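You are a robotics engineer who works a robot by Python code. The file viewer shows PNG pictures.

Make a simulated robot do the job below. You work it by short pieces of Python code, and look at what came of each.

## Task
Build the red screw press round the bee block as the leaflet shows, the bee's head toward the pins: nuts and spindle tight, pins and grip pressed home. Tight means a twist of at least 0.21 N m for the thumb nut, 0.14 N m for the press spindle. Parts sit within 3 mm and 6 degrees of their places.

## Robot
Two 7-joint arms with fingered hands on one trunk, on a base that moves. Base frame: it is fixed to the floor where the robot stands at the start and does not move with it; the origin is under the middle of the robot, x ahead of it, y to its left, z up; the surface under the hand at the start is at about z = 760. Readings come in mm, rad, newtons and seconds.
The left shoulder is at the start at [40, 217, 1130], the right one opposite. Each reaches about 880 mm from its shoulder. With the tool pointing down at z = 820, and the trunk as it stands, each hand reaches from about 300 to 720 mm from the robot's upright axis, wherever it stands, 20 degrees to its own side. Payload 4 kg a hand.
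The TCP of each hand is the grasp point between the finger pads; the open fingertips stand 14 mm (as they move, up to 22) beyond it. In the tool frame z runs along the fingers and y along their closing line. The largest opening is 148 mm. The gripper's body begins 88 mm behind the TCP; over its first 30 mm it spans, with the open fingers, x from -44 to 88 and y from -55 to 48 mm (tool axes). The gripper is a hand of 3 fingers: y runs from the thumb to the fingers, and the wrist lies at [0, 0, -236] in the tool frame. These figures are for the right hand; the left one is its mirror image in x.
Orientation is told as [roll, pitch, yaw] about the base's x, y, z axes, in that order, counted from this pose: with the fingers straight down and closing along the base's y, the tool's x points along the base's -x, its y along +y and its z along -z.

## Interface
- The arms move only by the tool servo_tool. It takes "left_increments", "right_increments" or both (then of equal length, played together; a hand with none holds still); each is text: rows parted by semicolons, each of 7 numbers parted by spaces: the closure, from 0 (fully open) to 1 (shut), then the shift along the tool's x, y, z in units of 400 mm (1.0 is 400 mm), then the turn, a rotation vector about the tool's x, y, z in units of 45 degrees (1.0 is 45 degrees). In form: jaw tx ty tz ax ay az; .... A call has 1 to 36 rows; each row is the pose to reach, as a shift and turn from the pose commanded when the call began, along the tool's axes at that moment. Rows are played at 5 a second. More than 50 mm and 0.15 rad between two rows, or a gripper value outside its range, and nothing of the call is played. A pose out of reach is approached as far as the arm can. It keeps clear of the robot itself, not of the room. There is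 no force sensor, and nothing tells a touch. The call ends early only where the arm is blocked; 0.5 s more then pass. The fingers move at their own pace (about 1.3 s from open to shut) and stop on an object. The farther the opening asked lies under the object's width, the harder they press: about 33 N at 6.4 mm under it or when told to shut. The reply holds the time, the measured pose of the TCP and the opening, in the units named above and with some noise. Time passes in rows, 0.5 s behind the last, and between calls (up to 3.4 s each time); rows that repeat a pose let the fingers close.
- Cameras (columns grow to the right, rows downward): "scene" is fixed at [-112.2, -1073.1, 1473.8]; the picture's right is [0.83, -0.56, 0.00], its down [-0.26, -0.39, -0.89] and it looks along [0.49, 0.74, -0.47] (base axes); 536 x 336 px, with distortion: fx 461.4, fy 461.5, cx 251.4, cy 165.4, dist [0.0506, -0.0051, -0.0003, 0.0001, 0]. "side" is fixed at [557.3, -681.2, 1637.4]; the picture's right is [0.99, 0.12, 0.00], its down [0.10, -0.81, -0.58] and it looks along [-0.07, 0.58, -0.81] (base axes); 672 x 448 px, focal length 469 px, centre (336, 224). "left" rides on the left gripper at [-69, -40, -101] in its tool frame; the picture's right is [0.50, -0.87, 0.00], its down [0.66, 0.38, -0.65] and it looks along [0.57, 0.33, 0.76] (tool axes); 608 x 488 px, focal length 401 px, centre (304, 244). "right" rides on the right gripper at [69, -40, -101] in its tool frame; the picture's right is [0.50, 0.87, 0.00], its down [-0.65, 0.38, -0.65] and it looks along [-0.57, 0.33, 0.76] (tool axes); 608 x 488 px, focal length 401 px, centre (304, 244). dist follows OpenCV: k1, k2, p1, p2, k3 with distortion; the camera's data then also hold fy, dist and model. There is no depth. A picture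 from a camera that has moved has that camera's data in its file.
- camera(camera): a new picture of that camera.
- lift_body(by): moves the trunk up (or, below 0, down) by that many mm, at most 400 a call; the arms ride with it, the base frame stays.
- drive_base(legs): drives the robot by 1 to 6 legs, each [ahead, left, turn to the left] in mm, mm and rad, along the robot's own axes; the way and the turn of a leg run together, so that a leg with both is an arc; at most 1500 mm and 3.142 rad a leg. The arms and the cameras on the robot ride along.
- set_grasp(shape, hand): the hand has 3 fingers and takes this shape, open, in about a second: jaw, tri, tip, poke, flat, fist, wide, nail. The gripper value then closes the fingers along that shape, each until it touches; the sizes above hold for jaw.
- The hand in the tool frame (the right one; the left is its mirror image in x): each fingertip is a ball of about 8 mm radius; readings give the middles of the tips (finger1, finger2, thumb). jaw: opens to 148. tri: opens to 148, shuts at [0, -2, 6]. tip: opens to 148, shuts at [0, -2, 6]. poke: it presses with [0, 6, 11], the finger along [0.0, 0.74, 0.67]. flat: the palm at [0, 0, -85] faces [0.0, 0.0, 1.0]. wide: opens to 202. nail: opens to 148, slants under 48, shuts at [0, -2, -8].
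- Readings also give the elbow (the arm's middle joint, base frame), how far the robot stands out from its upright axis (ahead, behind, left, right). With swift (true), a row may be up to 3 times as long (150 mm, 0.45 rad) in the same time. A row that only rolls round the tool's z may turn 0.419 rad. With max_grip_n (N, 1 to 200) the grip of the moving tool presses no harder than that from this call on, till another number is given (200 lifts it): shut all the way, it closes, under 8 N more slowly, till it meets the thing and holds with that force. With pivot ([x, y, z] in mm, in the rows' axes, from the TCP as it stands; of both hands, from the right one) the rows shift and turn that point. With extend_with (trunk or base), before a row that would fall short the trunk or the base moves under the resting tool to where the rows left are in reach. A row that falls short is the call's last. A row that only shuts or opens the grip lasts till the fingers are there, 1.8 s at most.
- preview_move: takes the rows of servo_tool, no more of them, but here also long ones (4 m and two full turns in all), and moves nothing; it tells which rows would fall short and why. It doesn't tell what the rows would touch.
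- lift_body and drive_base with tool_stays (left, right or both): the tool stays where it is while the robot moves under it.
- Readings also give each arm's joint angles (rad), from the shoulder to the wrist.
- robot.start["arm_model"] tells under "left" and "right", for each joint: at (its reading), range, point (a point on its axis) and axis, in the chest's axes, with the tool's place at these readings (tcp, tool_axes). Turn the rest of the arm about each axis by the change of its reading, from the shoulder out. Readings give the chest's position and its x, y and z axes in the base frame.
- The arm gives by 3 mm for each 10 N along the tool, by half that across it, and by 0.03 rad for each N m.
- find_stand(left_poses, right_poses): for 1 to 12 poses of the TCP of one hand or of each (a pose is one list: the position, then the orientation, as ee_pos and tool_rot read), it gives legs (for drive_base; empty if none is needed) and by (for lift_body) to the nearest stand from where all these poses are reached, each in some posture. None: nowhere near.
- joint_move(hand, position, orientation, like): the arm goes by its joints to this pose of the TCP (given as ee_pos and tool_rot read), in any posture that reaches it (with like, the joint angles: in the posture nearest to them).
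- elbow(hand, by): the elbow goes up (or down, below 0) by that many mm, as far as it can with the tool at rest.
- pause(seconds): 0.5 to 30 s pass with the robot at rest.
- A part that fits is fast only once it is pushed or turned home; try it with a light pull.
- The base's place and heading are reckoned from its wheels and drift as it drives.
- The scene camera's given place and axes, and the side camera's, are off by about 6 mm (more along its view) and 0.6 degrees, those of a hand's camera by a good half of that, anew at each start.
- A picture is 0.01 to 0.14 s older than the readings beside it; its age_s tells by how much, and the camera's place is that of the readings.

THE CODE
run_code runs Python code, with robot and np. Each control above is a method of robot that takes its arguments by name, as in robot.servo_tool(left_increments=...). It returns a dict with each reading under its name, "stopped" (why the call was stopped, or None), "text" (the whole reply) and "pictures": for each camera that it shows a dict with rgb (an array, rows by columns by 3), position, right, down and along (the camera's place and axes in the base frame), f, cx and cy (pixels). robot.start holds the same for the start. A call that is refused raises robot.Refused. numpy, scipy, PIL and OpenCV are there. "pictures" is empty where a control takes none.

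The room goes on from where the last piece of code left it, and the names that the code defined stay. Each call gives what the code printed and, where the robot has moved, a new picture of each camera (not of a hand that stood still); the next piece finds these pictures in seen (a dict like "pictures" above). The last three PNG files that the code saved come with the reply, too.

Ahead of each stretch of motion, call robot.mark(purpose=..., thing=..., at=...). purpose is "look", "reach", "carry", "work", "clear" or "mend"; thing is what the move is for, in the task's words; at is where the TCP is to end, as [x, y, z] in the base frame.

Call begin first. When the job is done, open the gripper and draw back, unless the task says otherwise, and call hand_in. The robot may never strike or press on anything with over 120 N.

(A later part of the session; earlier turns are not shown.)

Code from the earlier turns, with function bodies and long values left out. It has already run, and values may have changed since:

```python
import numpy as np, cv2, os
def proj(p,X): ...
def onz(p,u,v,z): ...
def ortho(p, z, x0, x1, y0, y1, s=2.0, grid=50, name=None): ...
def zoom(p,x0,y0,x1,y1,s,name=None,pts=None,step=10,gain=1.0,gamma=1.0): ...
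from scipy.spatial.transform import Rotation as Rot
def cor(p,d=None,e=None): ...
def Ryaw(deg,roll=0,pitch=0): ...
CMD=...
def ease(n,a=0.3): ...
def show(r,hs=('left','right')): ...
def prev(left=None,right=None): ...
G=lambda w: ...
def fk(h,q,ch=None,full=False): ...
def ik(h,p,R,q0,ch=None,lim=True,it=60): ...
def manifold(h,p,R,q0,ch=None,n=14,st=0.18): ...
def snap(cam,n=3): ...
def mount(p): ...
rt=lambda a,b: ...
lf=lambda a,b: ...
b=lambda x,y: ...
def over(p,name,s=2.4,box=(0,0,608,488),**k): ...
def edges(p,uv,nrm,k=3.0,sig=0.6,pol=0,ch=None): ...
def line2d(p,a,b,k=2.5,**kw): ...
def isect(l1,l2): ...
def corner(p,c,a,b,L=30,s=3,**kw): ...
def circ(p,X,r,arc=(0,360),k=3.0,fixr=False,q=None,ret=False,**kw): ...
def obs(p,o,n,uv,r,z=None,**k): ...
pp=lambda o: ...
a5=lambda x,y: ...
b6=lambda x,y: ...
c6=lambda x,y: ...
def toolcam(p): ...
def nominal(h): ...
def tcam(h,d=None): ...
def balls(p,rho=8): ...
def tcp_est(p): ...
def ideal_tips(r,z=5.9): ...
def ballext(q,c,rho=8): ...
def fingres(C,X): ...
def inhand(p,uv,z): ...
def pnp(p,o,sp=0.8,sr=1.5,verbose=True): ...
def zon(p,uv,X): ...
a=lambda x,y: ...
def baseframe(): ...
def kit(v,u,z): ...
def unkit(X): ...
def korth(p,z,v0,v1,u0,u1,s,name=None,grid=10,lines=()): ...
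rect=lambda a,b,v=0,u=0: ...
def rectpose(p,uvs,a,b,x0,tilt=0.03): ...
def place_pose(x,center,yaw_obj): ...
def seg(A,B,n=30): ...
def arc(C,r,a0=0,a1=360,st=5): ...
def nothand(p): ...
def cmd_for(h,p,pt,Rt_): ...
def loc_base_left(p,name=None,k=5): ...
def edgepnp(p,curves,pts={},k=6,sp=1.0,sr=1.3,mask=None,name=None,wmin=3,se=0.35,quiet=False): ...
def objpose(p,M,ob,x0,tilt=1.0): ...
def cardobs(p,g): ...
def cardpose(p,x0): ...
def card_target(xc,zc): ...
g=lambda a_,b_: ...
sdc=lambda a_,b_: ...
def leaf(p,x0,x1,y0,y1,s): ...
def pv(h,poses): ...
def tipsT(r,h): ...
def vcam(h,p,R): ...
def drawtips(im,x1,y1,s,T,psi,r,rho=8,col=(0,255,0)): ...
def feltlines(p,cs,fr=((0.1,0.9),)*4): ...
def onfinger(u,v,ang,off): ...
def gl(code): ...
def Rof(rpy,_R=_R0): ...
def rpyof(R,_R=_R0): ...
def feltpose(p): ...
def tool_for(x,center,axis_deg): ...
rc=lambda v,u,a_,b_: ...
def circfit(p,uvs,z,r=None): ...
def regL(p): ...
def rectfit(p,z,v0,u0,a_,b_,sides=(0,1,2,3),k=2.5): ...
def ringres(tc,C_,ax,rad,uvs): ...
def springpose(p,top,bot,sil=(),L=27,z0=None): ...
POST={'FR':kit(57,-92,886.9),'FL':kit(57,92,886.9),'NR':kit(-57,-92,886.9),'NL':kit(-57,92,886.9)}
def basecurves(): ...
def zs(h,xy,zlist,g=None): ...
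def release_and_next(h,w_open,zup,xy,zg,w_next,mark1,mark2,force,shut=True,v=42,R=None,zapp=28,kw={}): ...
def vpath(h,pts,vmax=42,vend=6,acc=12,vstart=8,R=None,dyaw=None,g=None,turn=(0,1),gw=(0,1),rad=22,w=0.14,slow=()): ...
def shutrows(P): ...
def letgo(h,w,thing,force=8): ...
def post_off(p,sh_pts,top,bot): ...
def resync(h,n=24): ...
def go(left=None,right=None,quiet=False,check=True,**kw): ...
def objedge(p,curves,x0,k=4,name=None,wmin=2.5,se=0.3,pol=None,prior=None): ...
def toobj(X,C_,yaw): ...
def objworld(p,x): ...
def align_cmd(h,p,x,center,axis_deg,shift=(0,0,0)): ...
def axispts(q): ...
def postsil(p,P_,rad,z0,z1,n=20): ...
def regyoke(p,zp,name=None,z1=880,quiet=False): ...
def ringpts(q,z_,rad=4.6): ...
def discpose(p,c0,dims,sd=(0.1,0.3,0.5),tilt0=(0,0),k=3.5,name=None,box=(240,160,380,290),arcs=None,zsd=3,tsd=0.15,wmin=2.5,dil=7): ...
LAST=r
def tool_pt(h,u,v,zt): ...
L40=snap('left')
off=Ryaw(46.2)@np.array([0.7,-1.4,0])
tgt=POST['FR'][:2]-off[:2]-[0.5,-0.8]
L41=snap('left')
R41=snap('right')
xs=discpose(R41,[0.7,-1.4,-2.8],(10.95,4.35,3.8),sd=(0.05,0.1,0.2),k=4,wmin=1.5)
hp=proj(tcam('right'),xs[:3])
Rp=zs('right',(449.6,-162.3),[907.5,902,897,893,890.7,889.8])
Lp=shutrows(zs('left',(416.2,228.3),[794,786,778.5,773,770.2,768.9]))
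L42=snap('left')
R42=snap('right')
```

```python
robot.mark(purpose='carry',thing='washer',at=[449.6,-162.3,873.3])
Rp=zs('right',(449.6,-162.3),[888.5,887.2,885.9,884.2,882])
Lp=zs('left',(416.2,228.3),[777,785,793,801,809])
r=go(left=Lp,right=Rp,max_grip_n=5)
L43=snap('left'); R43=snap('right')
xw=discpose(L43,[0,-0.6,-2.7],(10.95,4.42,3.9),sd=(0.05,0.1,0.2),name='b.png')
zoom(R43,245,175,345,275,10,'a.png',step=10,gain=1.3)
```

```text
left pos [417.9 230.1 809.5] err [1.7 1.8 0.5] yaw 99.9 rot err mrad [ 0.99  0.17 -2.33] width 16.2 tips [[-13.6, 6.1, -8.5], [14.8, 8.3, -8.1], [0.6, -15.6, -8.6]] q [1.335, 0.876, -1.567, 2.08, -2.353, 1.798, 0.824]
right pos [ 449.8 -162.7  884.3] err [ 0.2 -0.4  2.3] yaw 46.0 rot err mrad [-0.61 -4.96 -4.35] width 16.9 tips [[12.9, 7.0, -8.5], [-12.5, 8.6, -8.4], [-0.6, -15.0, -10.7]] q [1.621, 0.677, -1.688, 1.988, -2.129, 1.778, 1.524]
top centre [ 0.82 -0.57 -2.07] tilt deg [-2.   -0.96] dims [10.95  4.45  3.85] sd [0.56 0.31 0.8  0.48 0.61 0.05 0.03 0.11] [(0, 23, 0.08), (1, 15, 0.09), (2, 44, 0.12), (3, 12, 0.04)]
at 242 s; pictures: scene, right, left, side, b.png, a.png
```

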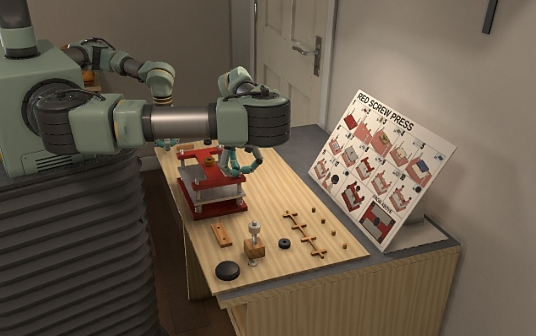

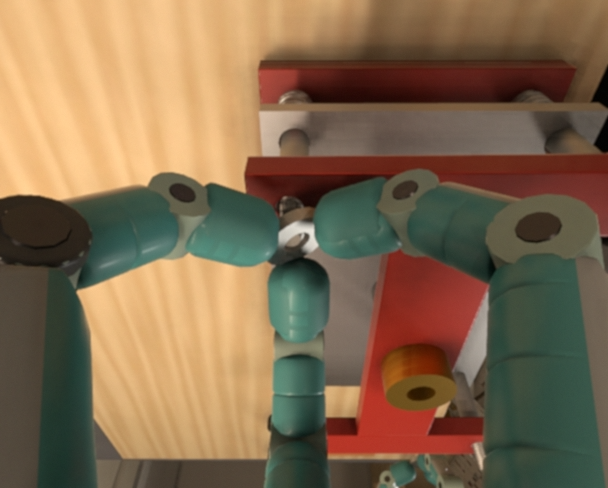

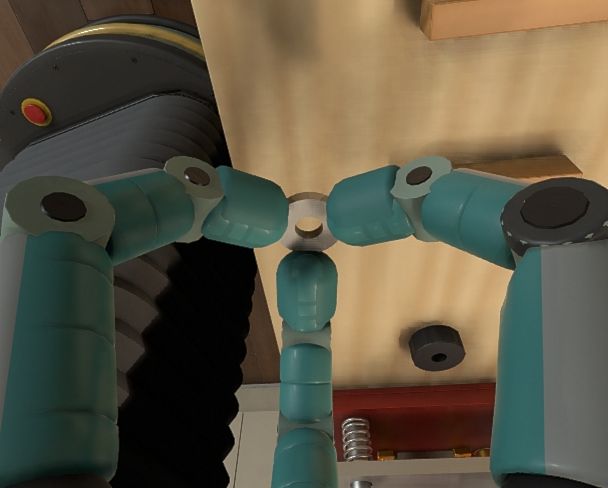

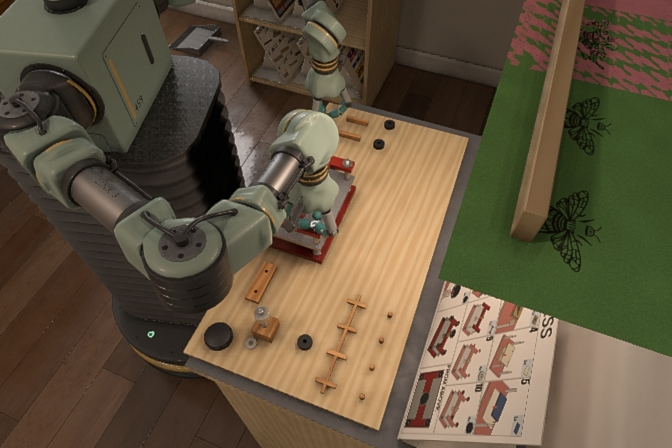

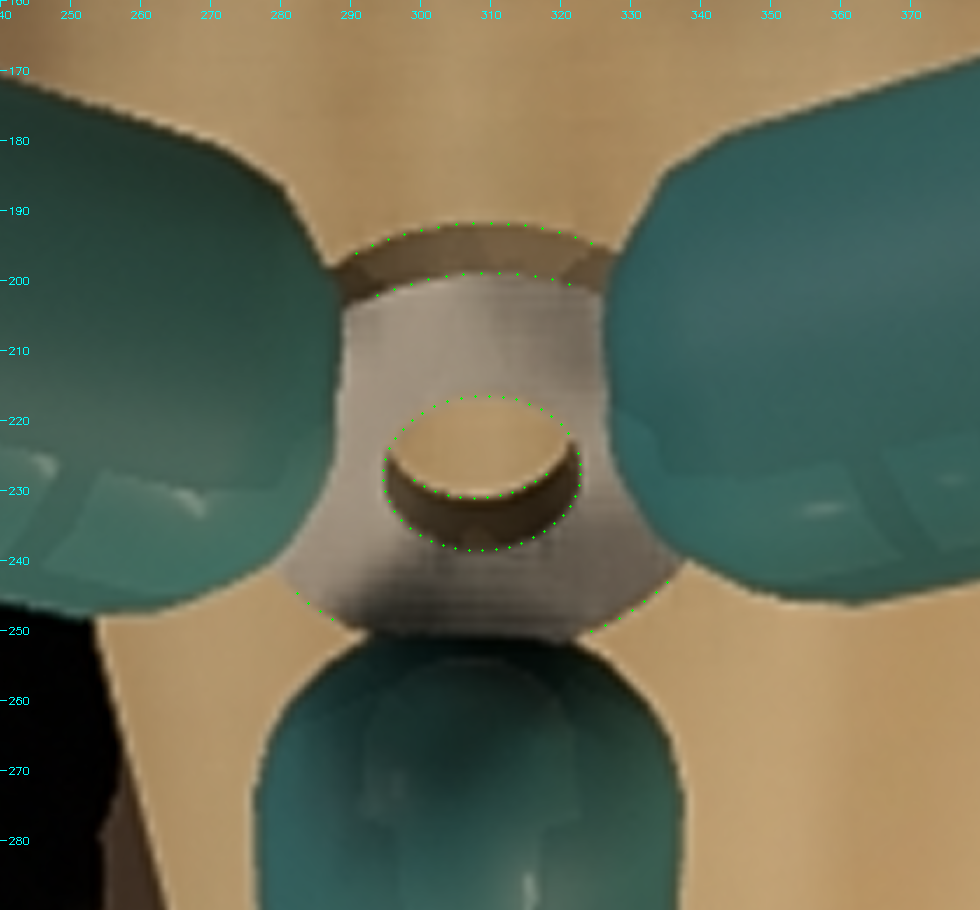

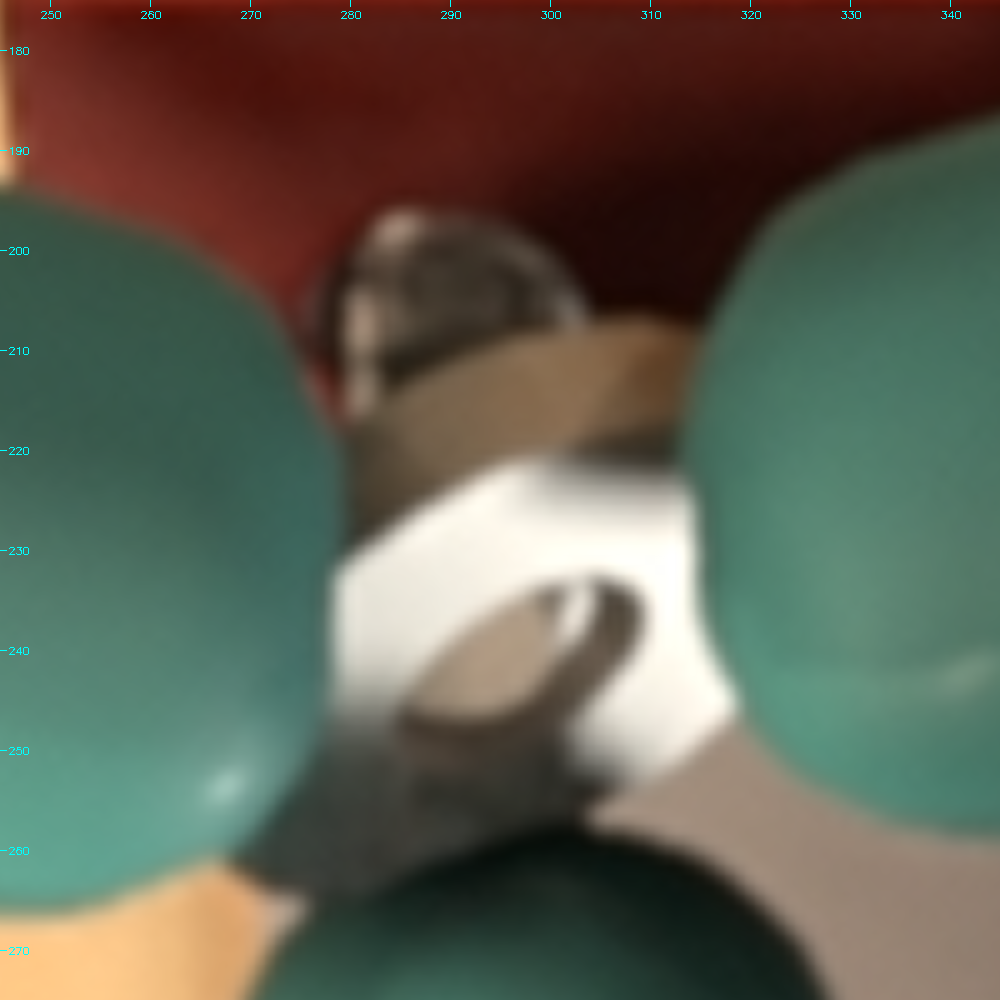

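```python
R43b=snap('right',8)
tc=tcam('right')
# hand-picked rim points
zoom(R43b,260,190,330,275,12,'a.png',step=5,gain=1.2,gamma=0.8)
best=[]
for t0 in [(-0.45,0.1),(0.45,0.1),(-0.45,-0.1),(0.45,-0.1)]:
    c0=tool_pt('right',297,242.2,-4)
    x=discpose(R43b,c0,(10.95,4.38,3.85),sd=(0.05,0.1,0.1),tilt0=t0,tsd=0.3,k=4,wmin=1.5); best.append(x)
```

```text
top centre [ 1.48  0.55 -5.41] tilt deg [-28.     2.23] dims [10.93  4.51  3.97] sd [0.4  0.21 0.55 0.59 0.55 0.05 0.05 0.07] [(0, 8, 0.78), (1, 13, 0.66), (2, 20, 0.44), (3, 10, 0.49)]
top centre [ 2.02 -0.77 -5.56] tilt deg [31.68  2.27] dims [10.97  4.07  3.99] sd [0.64 0.36 0.87 0.31 0.46 0.05 0.04 0.06] [(0, 16, 0.24), (1, 13, 0.21), (2, 37, 0.18), (3, 8, 0.77)]
top centre [ 1.43  0.55 -5.39] tilt deg [-23.69  -3.7 ] dims [10.96  4.39  3.78] sd [0.39 0.21 0.54 0.73 0.71 0.05 0.04 0.08] [(0, 7, 0.9), (1, 11, 0.25), (2, 24, 0.34), (3, 8, 0.9)]
top centre [ 2.65 -1.34 -7.11] tilt deg [33.99 -1.74] dims [10.97  4.33  3.82] sd [0.58 0.33 0.79 0.29 0.47 0.05 0.04 0.06] [(0, 16, 0.27), (1, 14, 0.13), (2, 42, 0.2), (3, 3, 1.19)]
at 242 s; pictures: a.png
```

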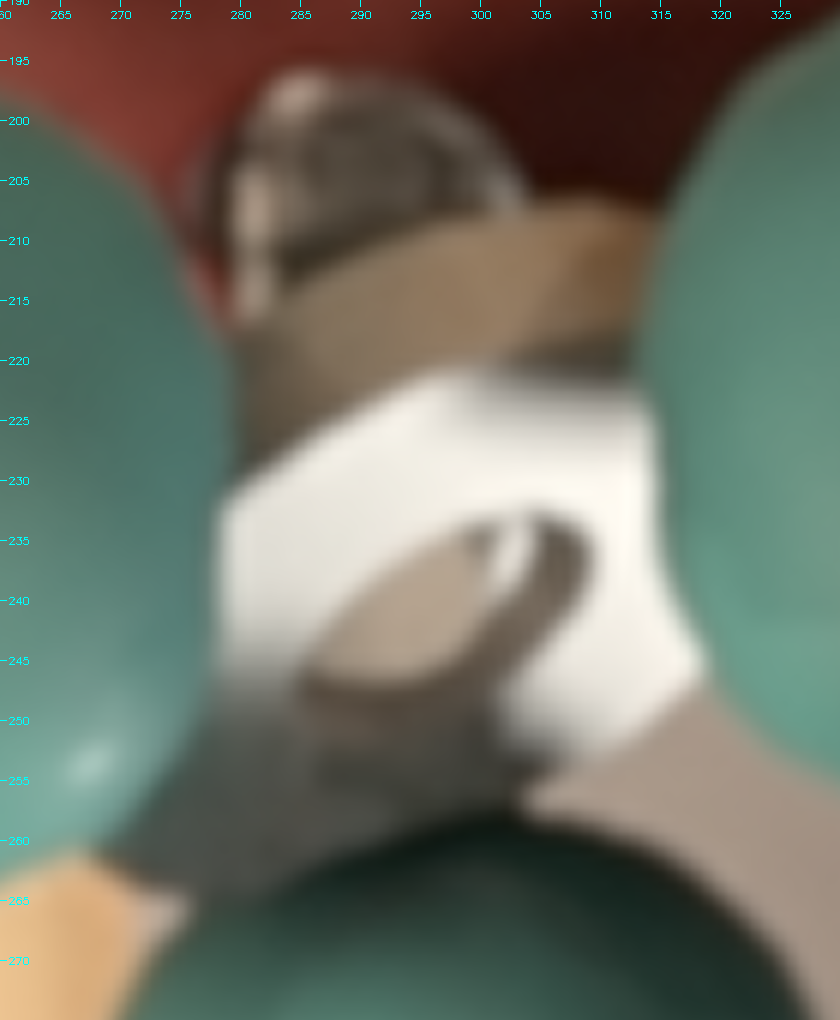

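```python
x=discpose(R43b,tool_pt('right',297,242.5,-5.3),(10.95,4.38,3.85),sd=(0.05,0.05,0.1),tilt0=(0.58,0),tsd=0.3,k=2.5,wmin=1.5,zsd=1.0,arcs=[(0,0,-180,180),(0,1,-65,65),(1,0,-180,180)],name='a.png',box=(250,190,340,280))
n=Rot.from_rotvec([x[3],x[4],0]).apply([0,0,1]); print('axis',n,'mid',x[:3]+n*1.9,'bottom',x[:3]+n*3.85)
# post top: far edge at v=246.8,u~291.3
for zt in (-2.5,-3,-3.5,-4): print(zt,tool_pt('right',291.3,246.8-7.6,zt))
print(tipsT(LAST,'right'),LAST['right_ee_pos'])
print(tcp_est(R42)[0],tcp_est(R43b)[0])
for p in (R41,R42,R43b):
    print(np.round(Rot.from_matrix(tcp_est(p)[1]@CMD['right']['R'].T).as_rotvec()*1000,1))
```

```text
top centre [ 1.67 -0.7  -5.59] tilt deg [33.33 -1.44] dims [10.97  4.32  3.93] sd [0.45 0.26 0.62 0.33 0.48 0.05 0.03 0.05] [(0, 16, 0.2), (1, 13, 0.09), (2, 41, 0.19)]
axis [-0.02 -0.55  0.84] mid [ 1.62 -1.74 -4.  ] bottom [ 1.58 -2.81 -2.37]
-2.5 [-0.31 -1.61 -2.5 ]
-3 [ 0.06 -1.81 -3.  ]
-3.5 [ 0.44 -2.   -3.5 ]
-4 [ 0.81 -2.19 -4.  ]
(array([14.7, 15.2, 15. ]), array([ 28., 145., -92.]), array([ -8.5,  -8.4, -10.7])) [449.8, -162.7, 884.3]
[ 450.44 -164.39  889.42] [ 451.03 -163.81  883.86]
[ 0.4 -2.1 -3.5]
[-1.4 -1.5 -2.6]
[-1.4 -3.5 -3.7]
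at 242 s; pictures: a.png
```

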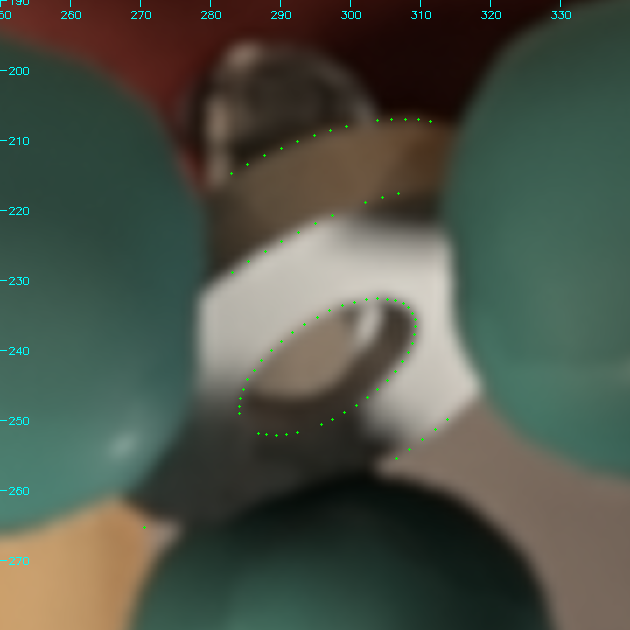

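```python
robot.mark(purpose='mend',thing='washer',at=[449.4,-162.5,883.5])
c=CMD['right']; P=np.array([449.4,-162.5,883.6])
r=go(right=[(P,c['R'],1.0),(P,c['R'],G(28))],max_grip_n=5)
R44=snap('right',4); zoom(R44,235,165,355,285,8,'a.png',step=10,gain=1.3)
```

```text
right pos [ 449.5 -162.7  884.1] err [ 0.1 -0.2  0.5] yaw 46.0 rot err mrad [-0.67 -2.13 -4.34] width 26.8 tips [[19.6, 10.2, -8.3], [-18.8, 11.2, -7.6], [-0.3, -21.9, -7.2]] q [1.621, 0.679, -1.688, 1.988, -2.128, 1.778, 1.524]
at 243 s; pictures: scene, right, side, a.png
```

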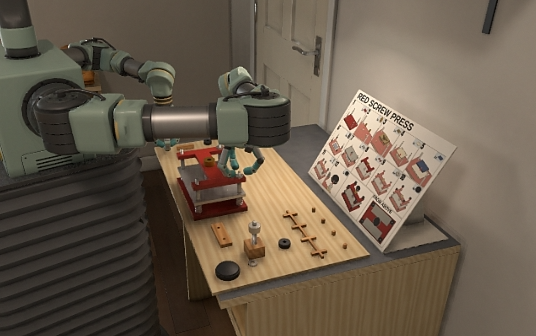

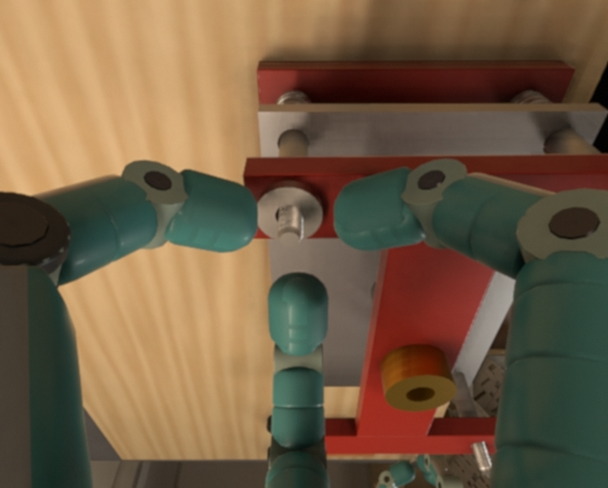

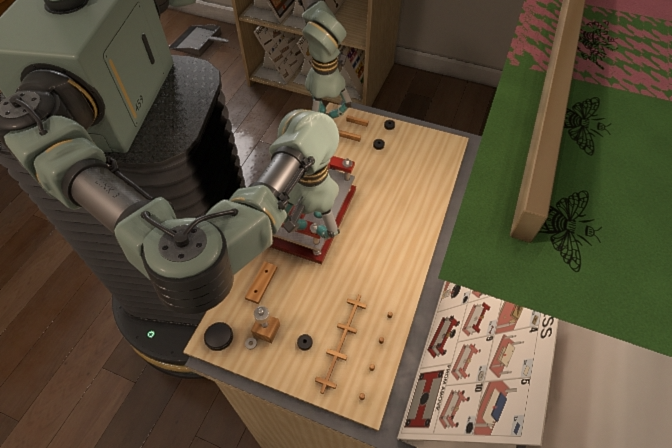

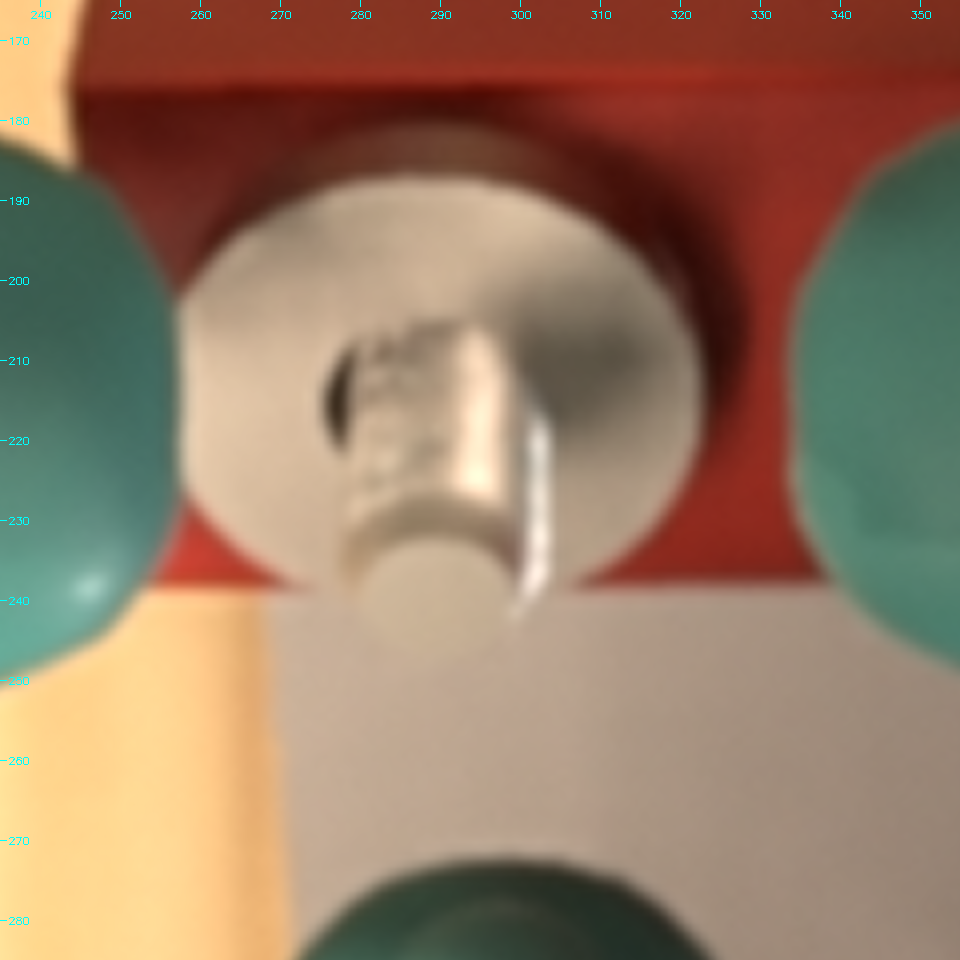

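```python
robot.mark(purpose='reach',thing='washer',at=[351,-381,770])
Rp=vpath('right',[[449.4,-162.5,906],[380,-315,900],[350,-381,892],[350,-381,872]],vmax=36,vstart=8,vend=6,acc=10,R=Ryaw(82),turn=(0.12,0.85),rad=24)
Lp=vpath('left',[[416.2,228.3,850],[394,105,914],[383.2,41.1,912]],vmax=28,vstart=10,vend=5,acc=8,rad=30)
print(len(Lp),len(Rp))
r=go(left=Lp,right=Rp,max_grip_n=5)
L45=snap('left'); R45=snap('right',4)
zoom(R45,0,0,608,488,2.2,'a.png',step=40); zoom(L45,260,130,360,260,9,'b.png',step=10)
xw=discpose(L45,[0.4,-0.8,-2.6],(10.95,4.42,3.9),sd=(0.05,0.1,0.2))
```

```text
11 10
left pos [384.4  42.2 912.4] err [1.2 1.1 0.4] yaw 99.8 rot err mrad [ 2.44  3.47 -3.32] width 16.2 tips [[-12.7, 6.9, -8.2], [14.1, 8.7, -8.1], [0.6, -15.3, -9.3]] q [1.513, 0.37, -1.459, 2.089, -2.271, 2.066, 1.189]
right pos [ 349.5 -380.5  872.7] err [-0.5  0.5  0.7] yaw 81.9 rot err mrad [-2.41  4.38 -1.18] width 27.3 tips [[19.0, 10.7, -8.0], [-18.8, 11.2, -7.6], [-0.3, -21.9, -7.2]] q [1.758, 1.363, -1.892, 2.222, -2.157, 1.73, 0.469]
top centre [ 0.06 -0.03 -1.87] tilt deg [1.46 2.74] dims [10.95  4.43  3.92] sd [0.55 0.31 0.79 0.47 0.68 0.05 0.03 0.12] [(0, 23, 0.11), (1, 13, 0.23), (2, 45, 0.12), (3, 12, 0.03)]
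at 247 s; pictures: scene, right, left, side, a.png, b.png
```

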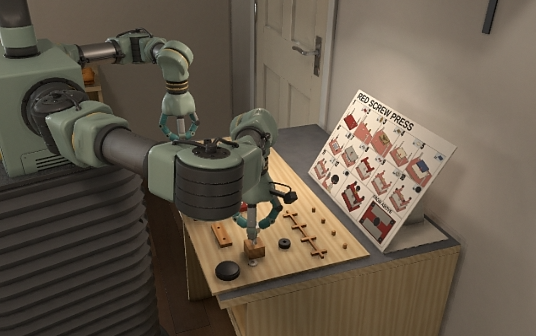

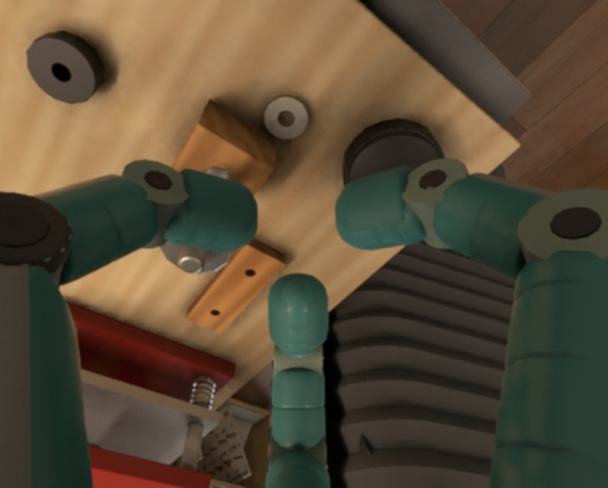

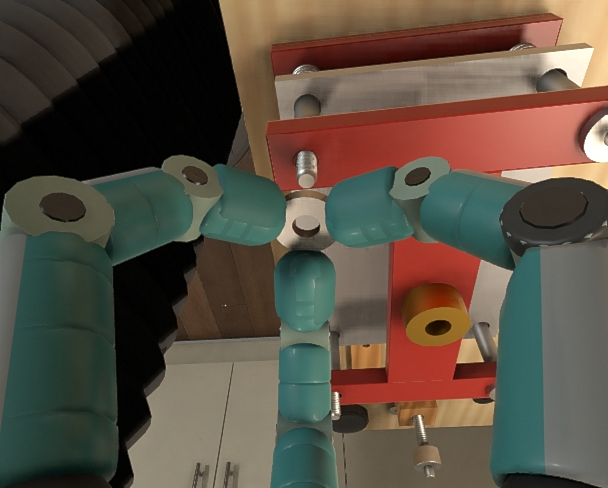

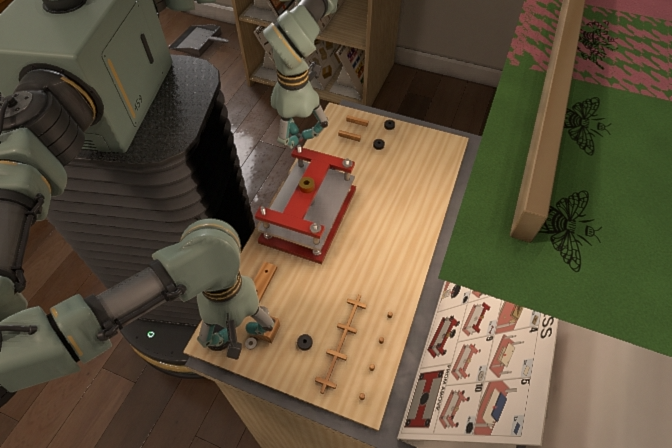

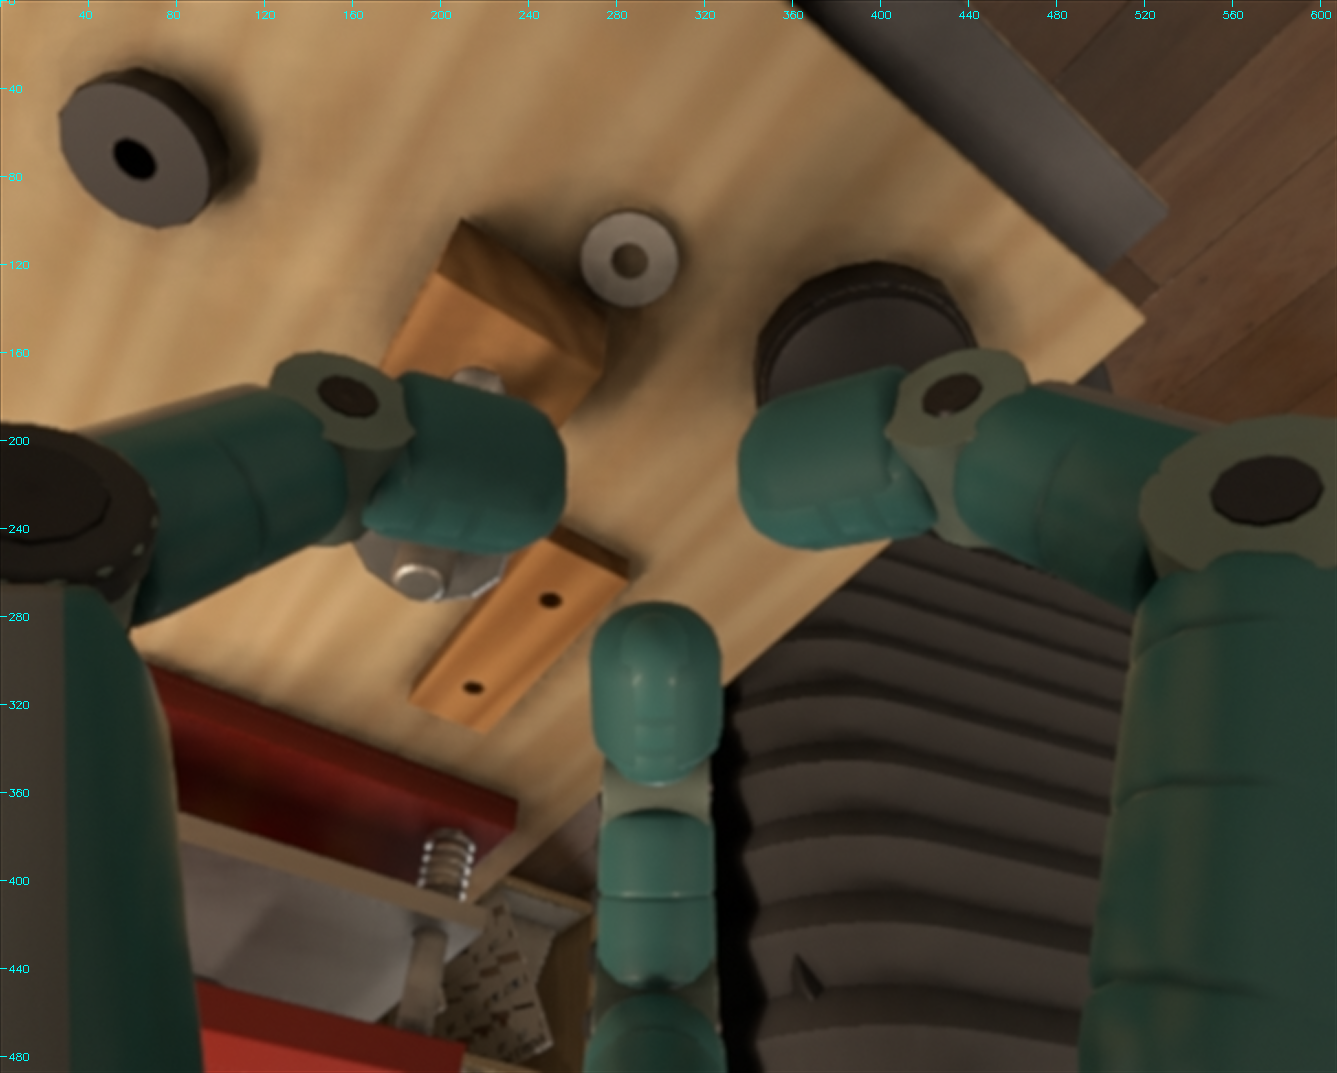

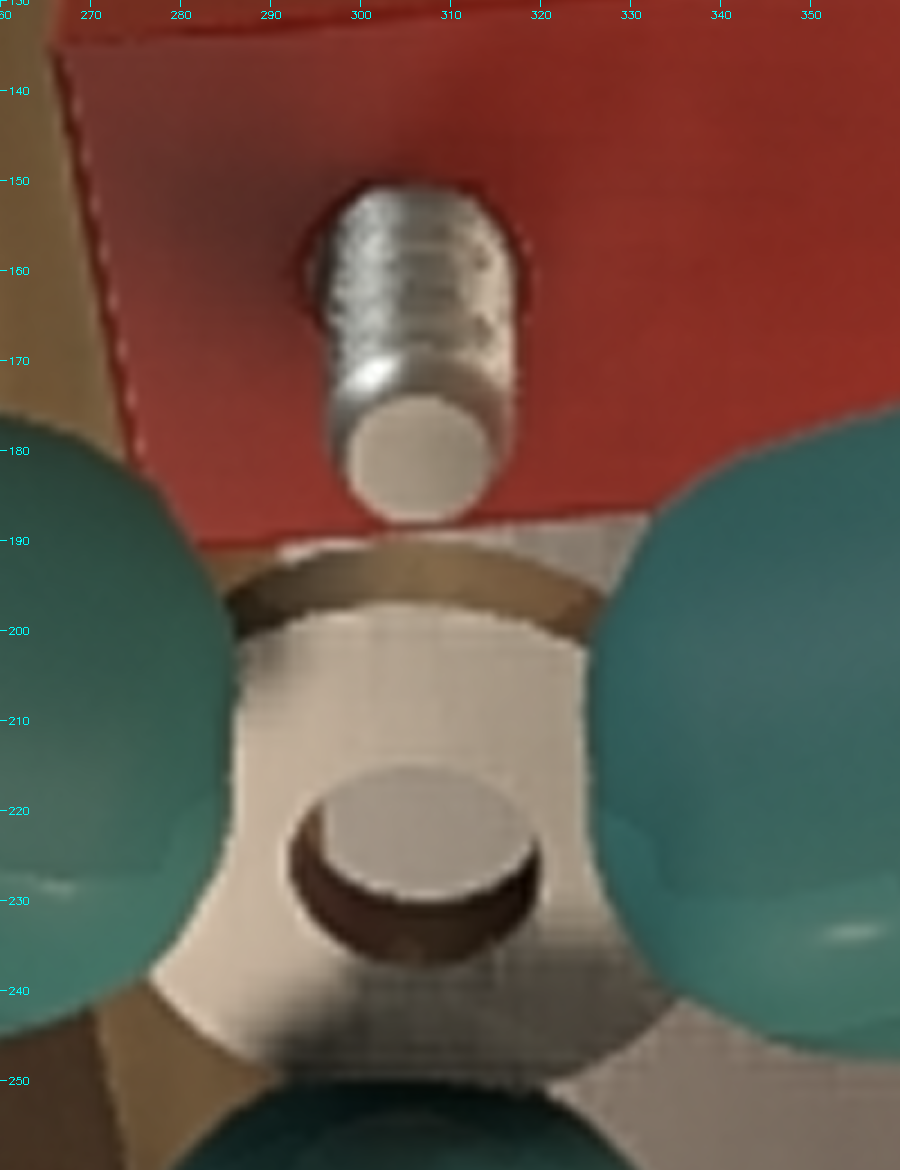

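```python
hp=proj(tcam('left'),xw[:3]); print(hp,tool_pt('left',*hp,-2.5),tool_pt('left',306.5,181,24.8))
q=cor(R45); print(tcp_est(R45)[0])
C2=circ(R45,onz(q,286,117,772.8),11); print(C2)
zoom(R45,160,80,330,290,6,'a.png',step=10,gain=1.5,gamma=0.8)
ortho(q,800,310,430,-410,-300,8,10,'b.png')
sc=snap('scene',6); zoom(sc,210,140,320,290,7,'c.png',step=10)
```

```text
[306.24 226.5 ] [-0.38 -0.28 -2.5 ] [ 0.14 -0.11 24.8 ]
[ 350.21 -383.    870.44]
(array([ 354.32, -376.91,  772.8 ]), 11.06, (np.float64(286.102133672063), np.float64(118.85997002714961)), 0.08)
at 247 s; pictures: a.png, b.png, c.png
```

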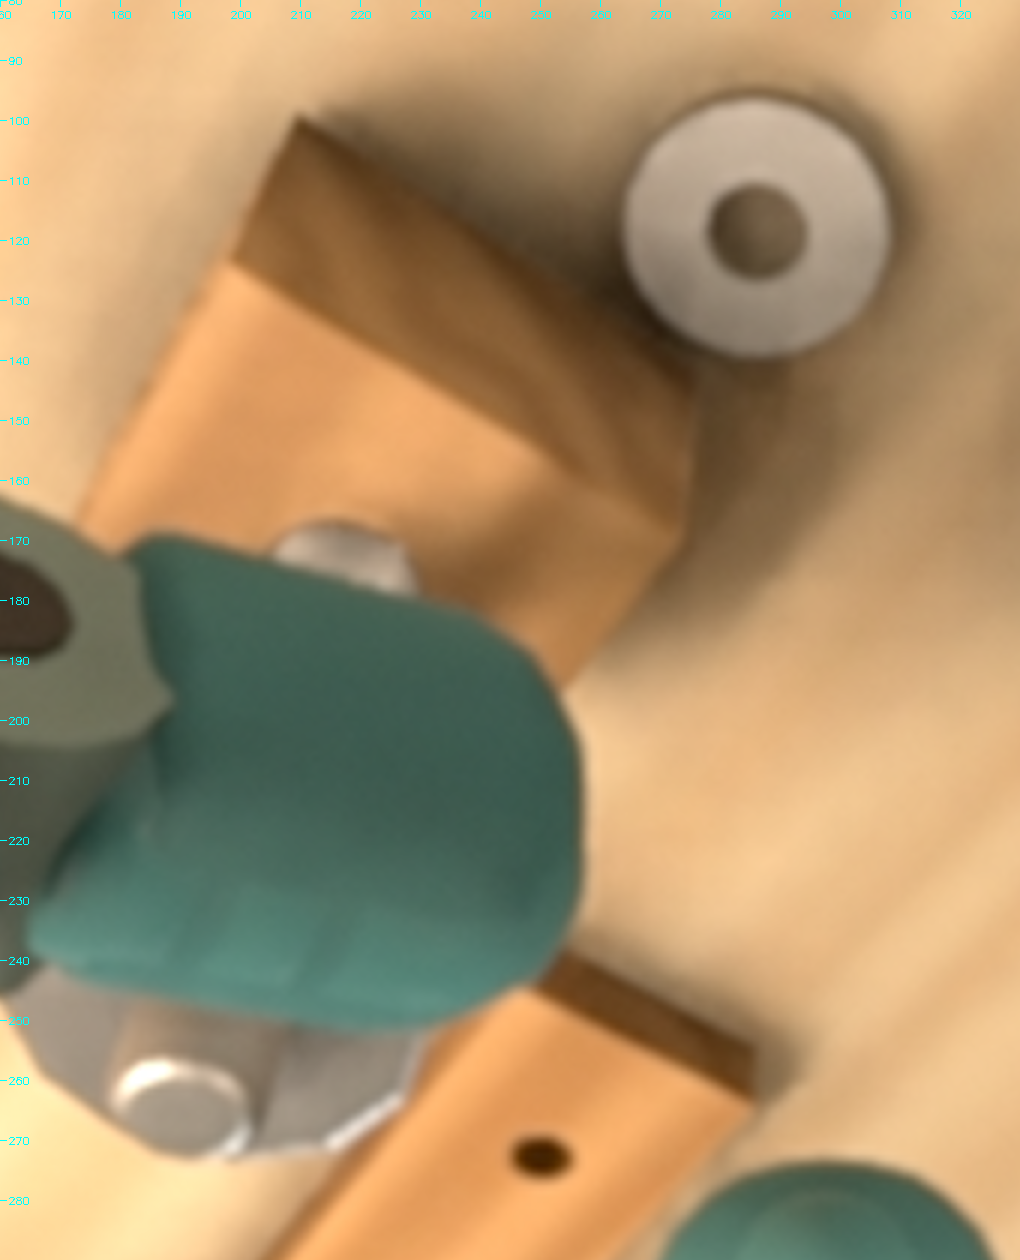

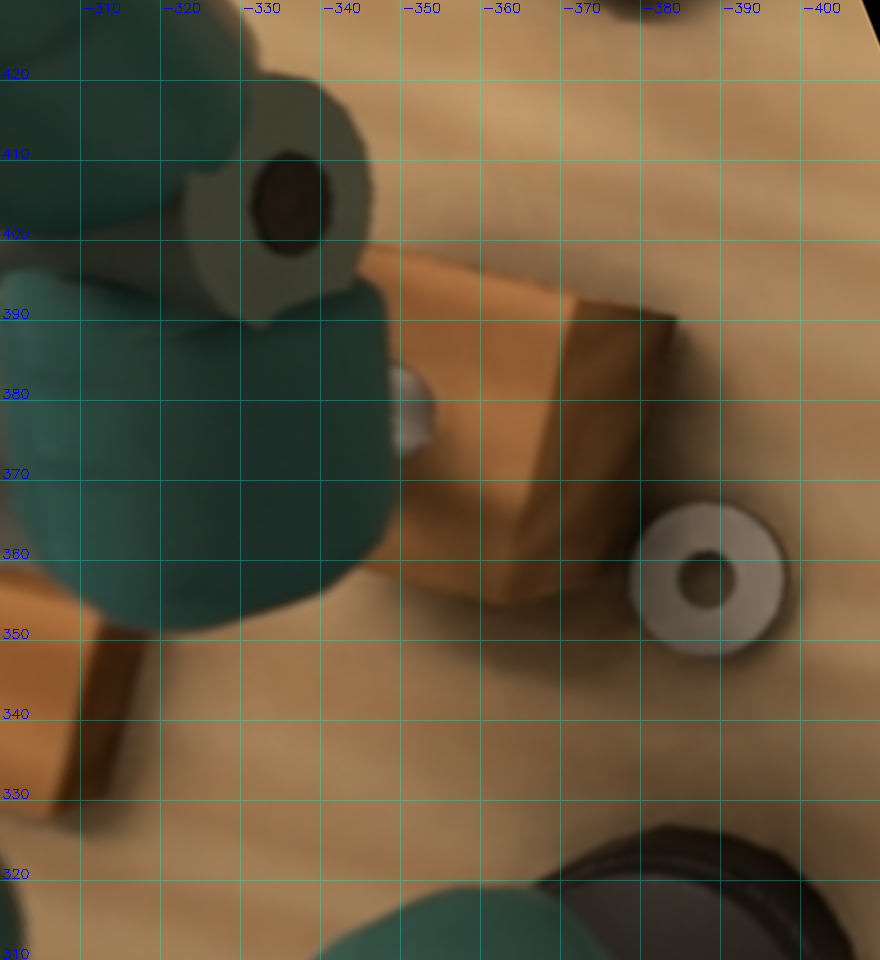

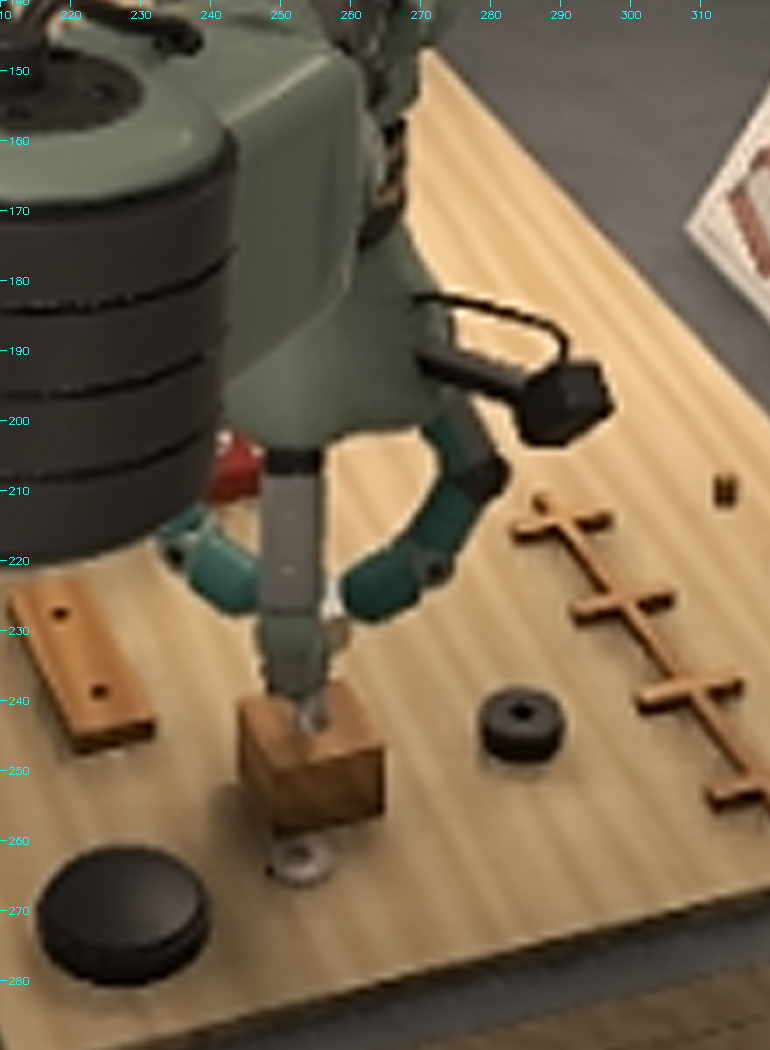

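```python
q=cor(R45)
print('block top corners',onz(q,198.5,123.3,799),onz(q,274,169.5,799),'bottom',onz(q,210,99,768.9),onz(q,276,144.5,768.9))
print('stub top',onz(q,190,265,860.5),onz(q,190,265,862))
qs=cor(sc); T0=np.array([350.5,-382.5,872])
pts=np.vstack([proj(qs,arc(T0+[0,0,85],r_,0,360,6)[0]) for r_ in (35,50)])
zoom(sc,220,165,305,245,11,'a.png',pts,step=10)
sd=snap('side',6); qd=cor(sd); T1=np.array([383.2,40,912])
pts=np.vstack([proj(qd,arc(T1+[0,0,85],r_,0,360,6)[0]) for r_ in (35,50)])
zoom(sd,255,65,345,165,10,'b.png',pts,step=10)
pts=np.vstack([proj(qd,arc(T0+[0,0,85],r_,0,360,6)[0]) for r_ in (35,50)])
zoom(sd,180,260,290,370,9,'c.png',pts,step=10)
```

```text
block top corners [ 392.67 -371.8   799.  ] [ 354.29 -362.04  799.  ] bottom [ 392.6  -371.08  768.9 ] [ 353.99 -359.8   768.9 ]
stub top [ 378.82 -347.87  860.5 ] [ 378.81 -349.41  862.  ]
at 247 s; pictures: a.png, b.png, c.png
```

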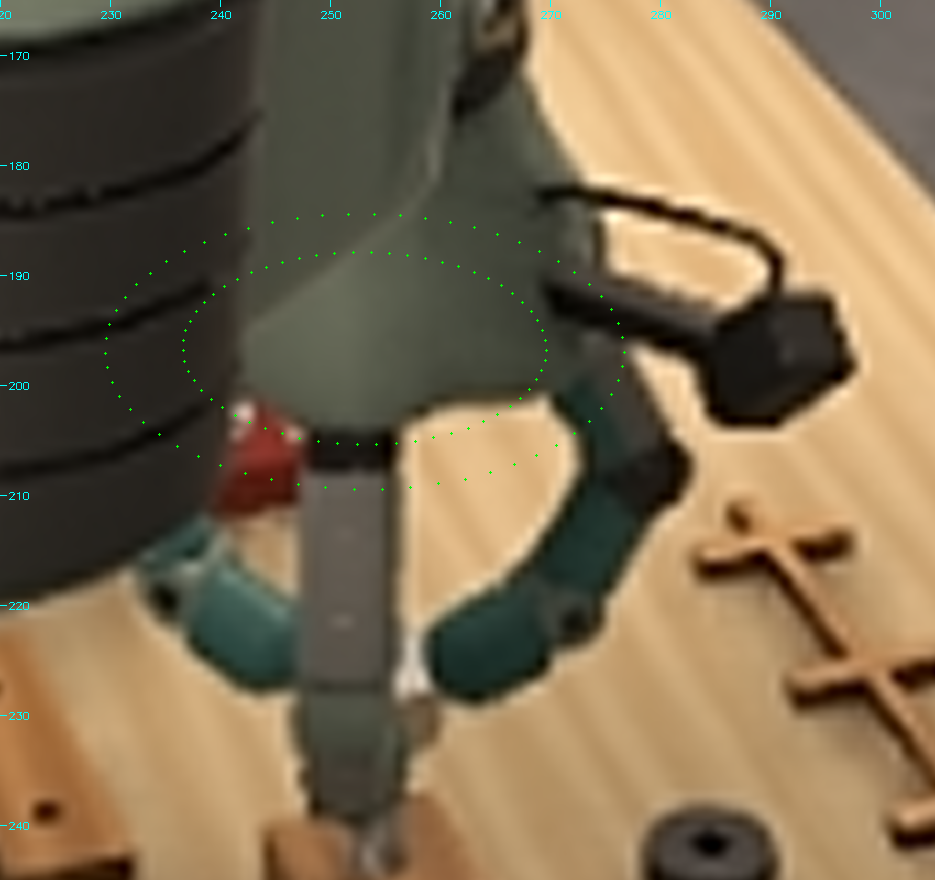

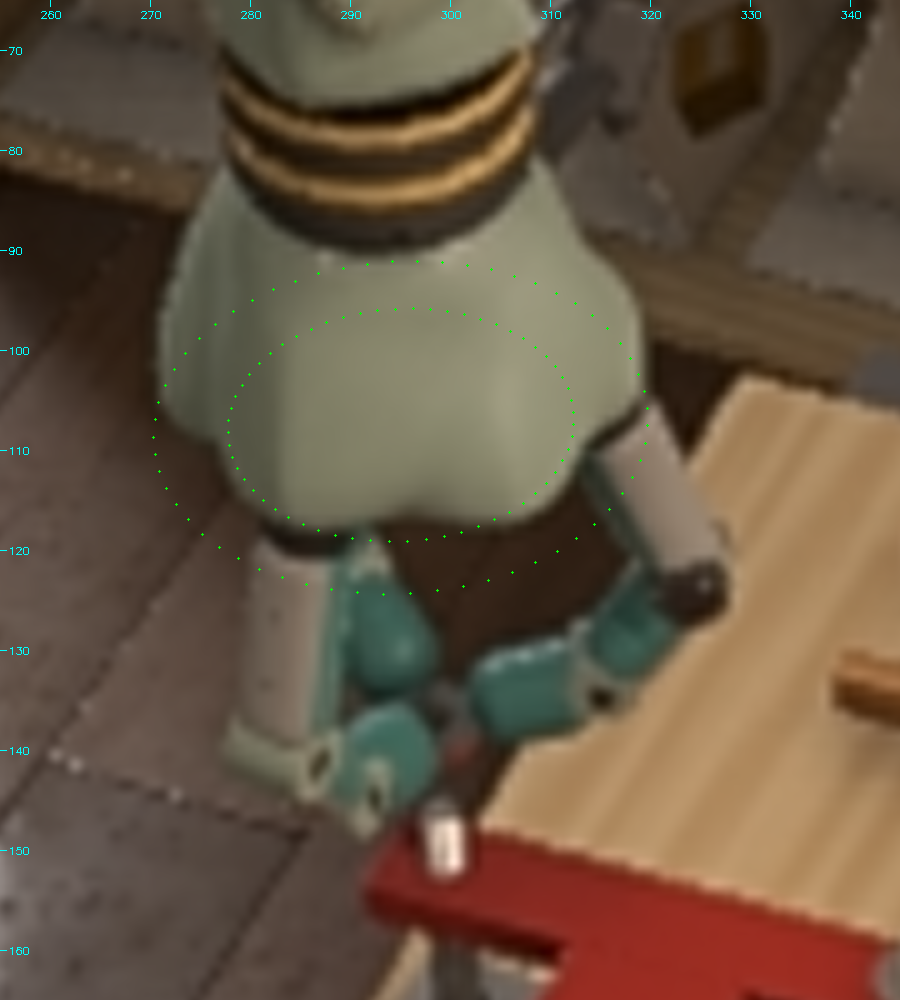

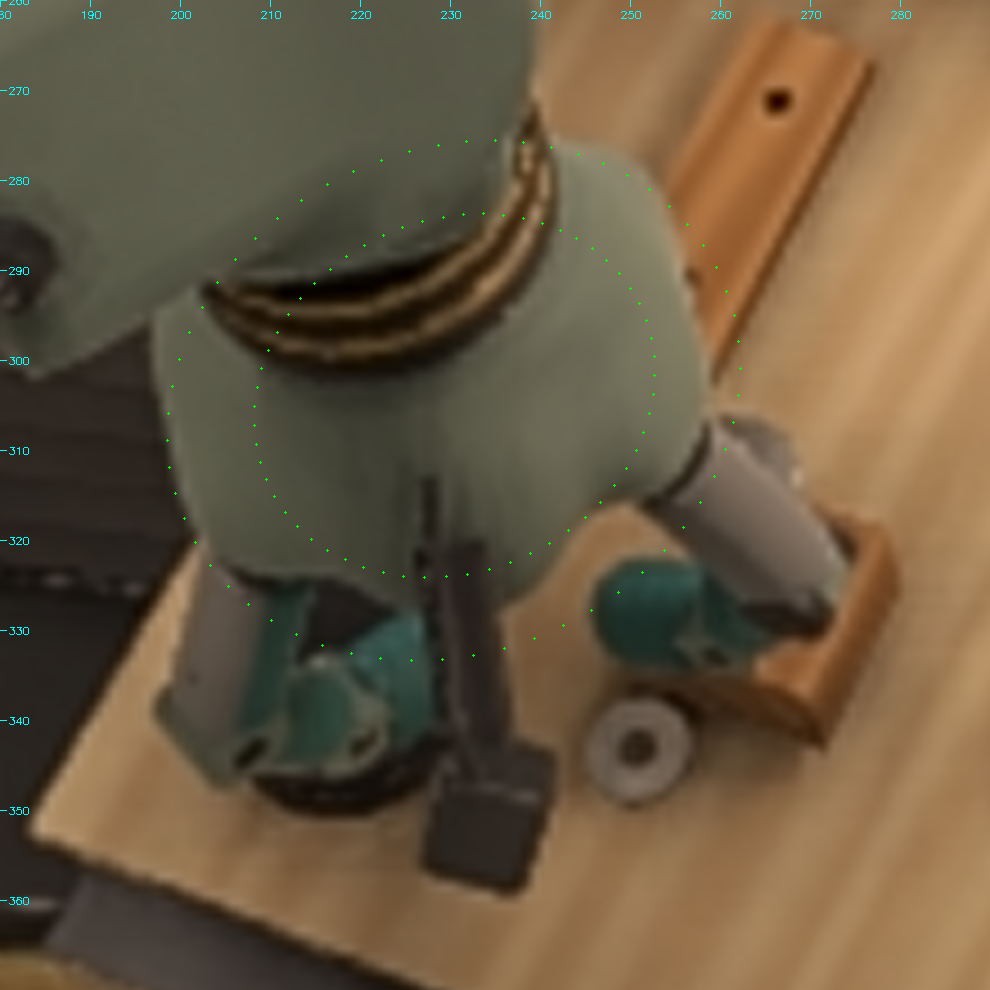

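```python
RS2=Rot.from_rotvec(np.radians(3)*np.array([0.743,-0.669,0])).as_matrix()@Ryaw(85)
print(RS2[:,2])
Rp=vpath('right',[[347,-380.5,850],[348.6,-378.9,803]],vmax=16,vstart=6,vend=5,acc=6,R=RS2,turn=(0,0.5),g=G(34),gw=(0,0.5))
Lp=zs('left',(383.0,40.7),[907.5,902,897,893,890.7,889.6])
r=go(left=Lp,right=Rp,max_grip_n=5)
L46=snap('left'); R46=snap('right',4)
zoom(R46,100,60,450,400,3.3,'a.png',step=20,gain=1.4,gamma=0.85); zoom(L46,260,160,360,260,10,'b.png',step=10)
```

```text
[ 0.04  0.04 -1.  ]
left pos [384.1  41.8 891. ] err [1.1 1.1 1.4] yaw 100.0 rot err mrad [ 1.28  4.29 -0.33] width 15.9 tips [[-14.1, 8.4, -7.6], [14.1, 8.7, -8.1], [0.6, -15.3, -9.3]] q [1.471, 0.372, -1.489, 2.091, -2.311, 2.035, 1.203]
right pos [ 349.1 -378.7  802.8] err [ 0.5  0.2 -0.2] yaw 85.0 rot err mrad [ 1.5   3.4  -0.04] width 32.5 tips [[21.3, 11.7, -8.3], [-20.8, 12.9, -7.9], [0.3, -25.3, -7.7]] q [1.567, 1.363, -1.93, 2.19, -2.208, 1.452, 0.531]
at 248 s; pictures: scene, right, left, side, a.png, b.png
```

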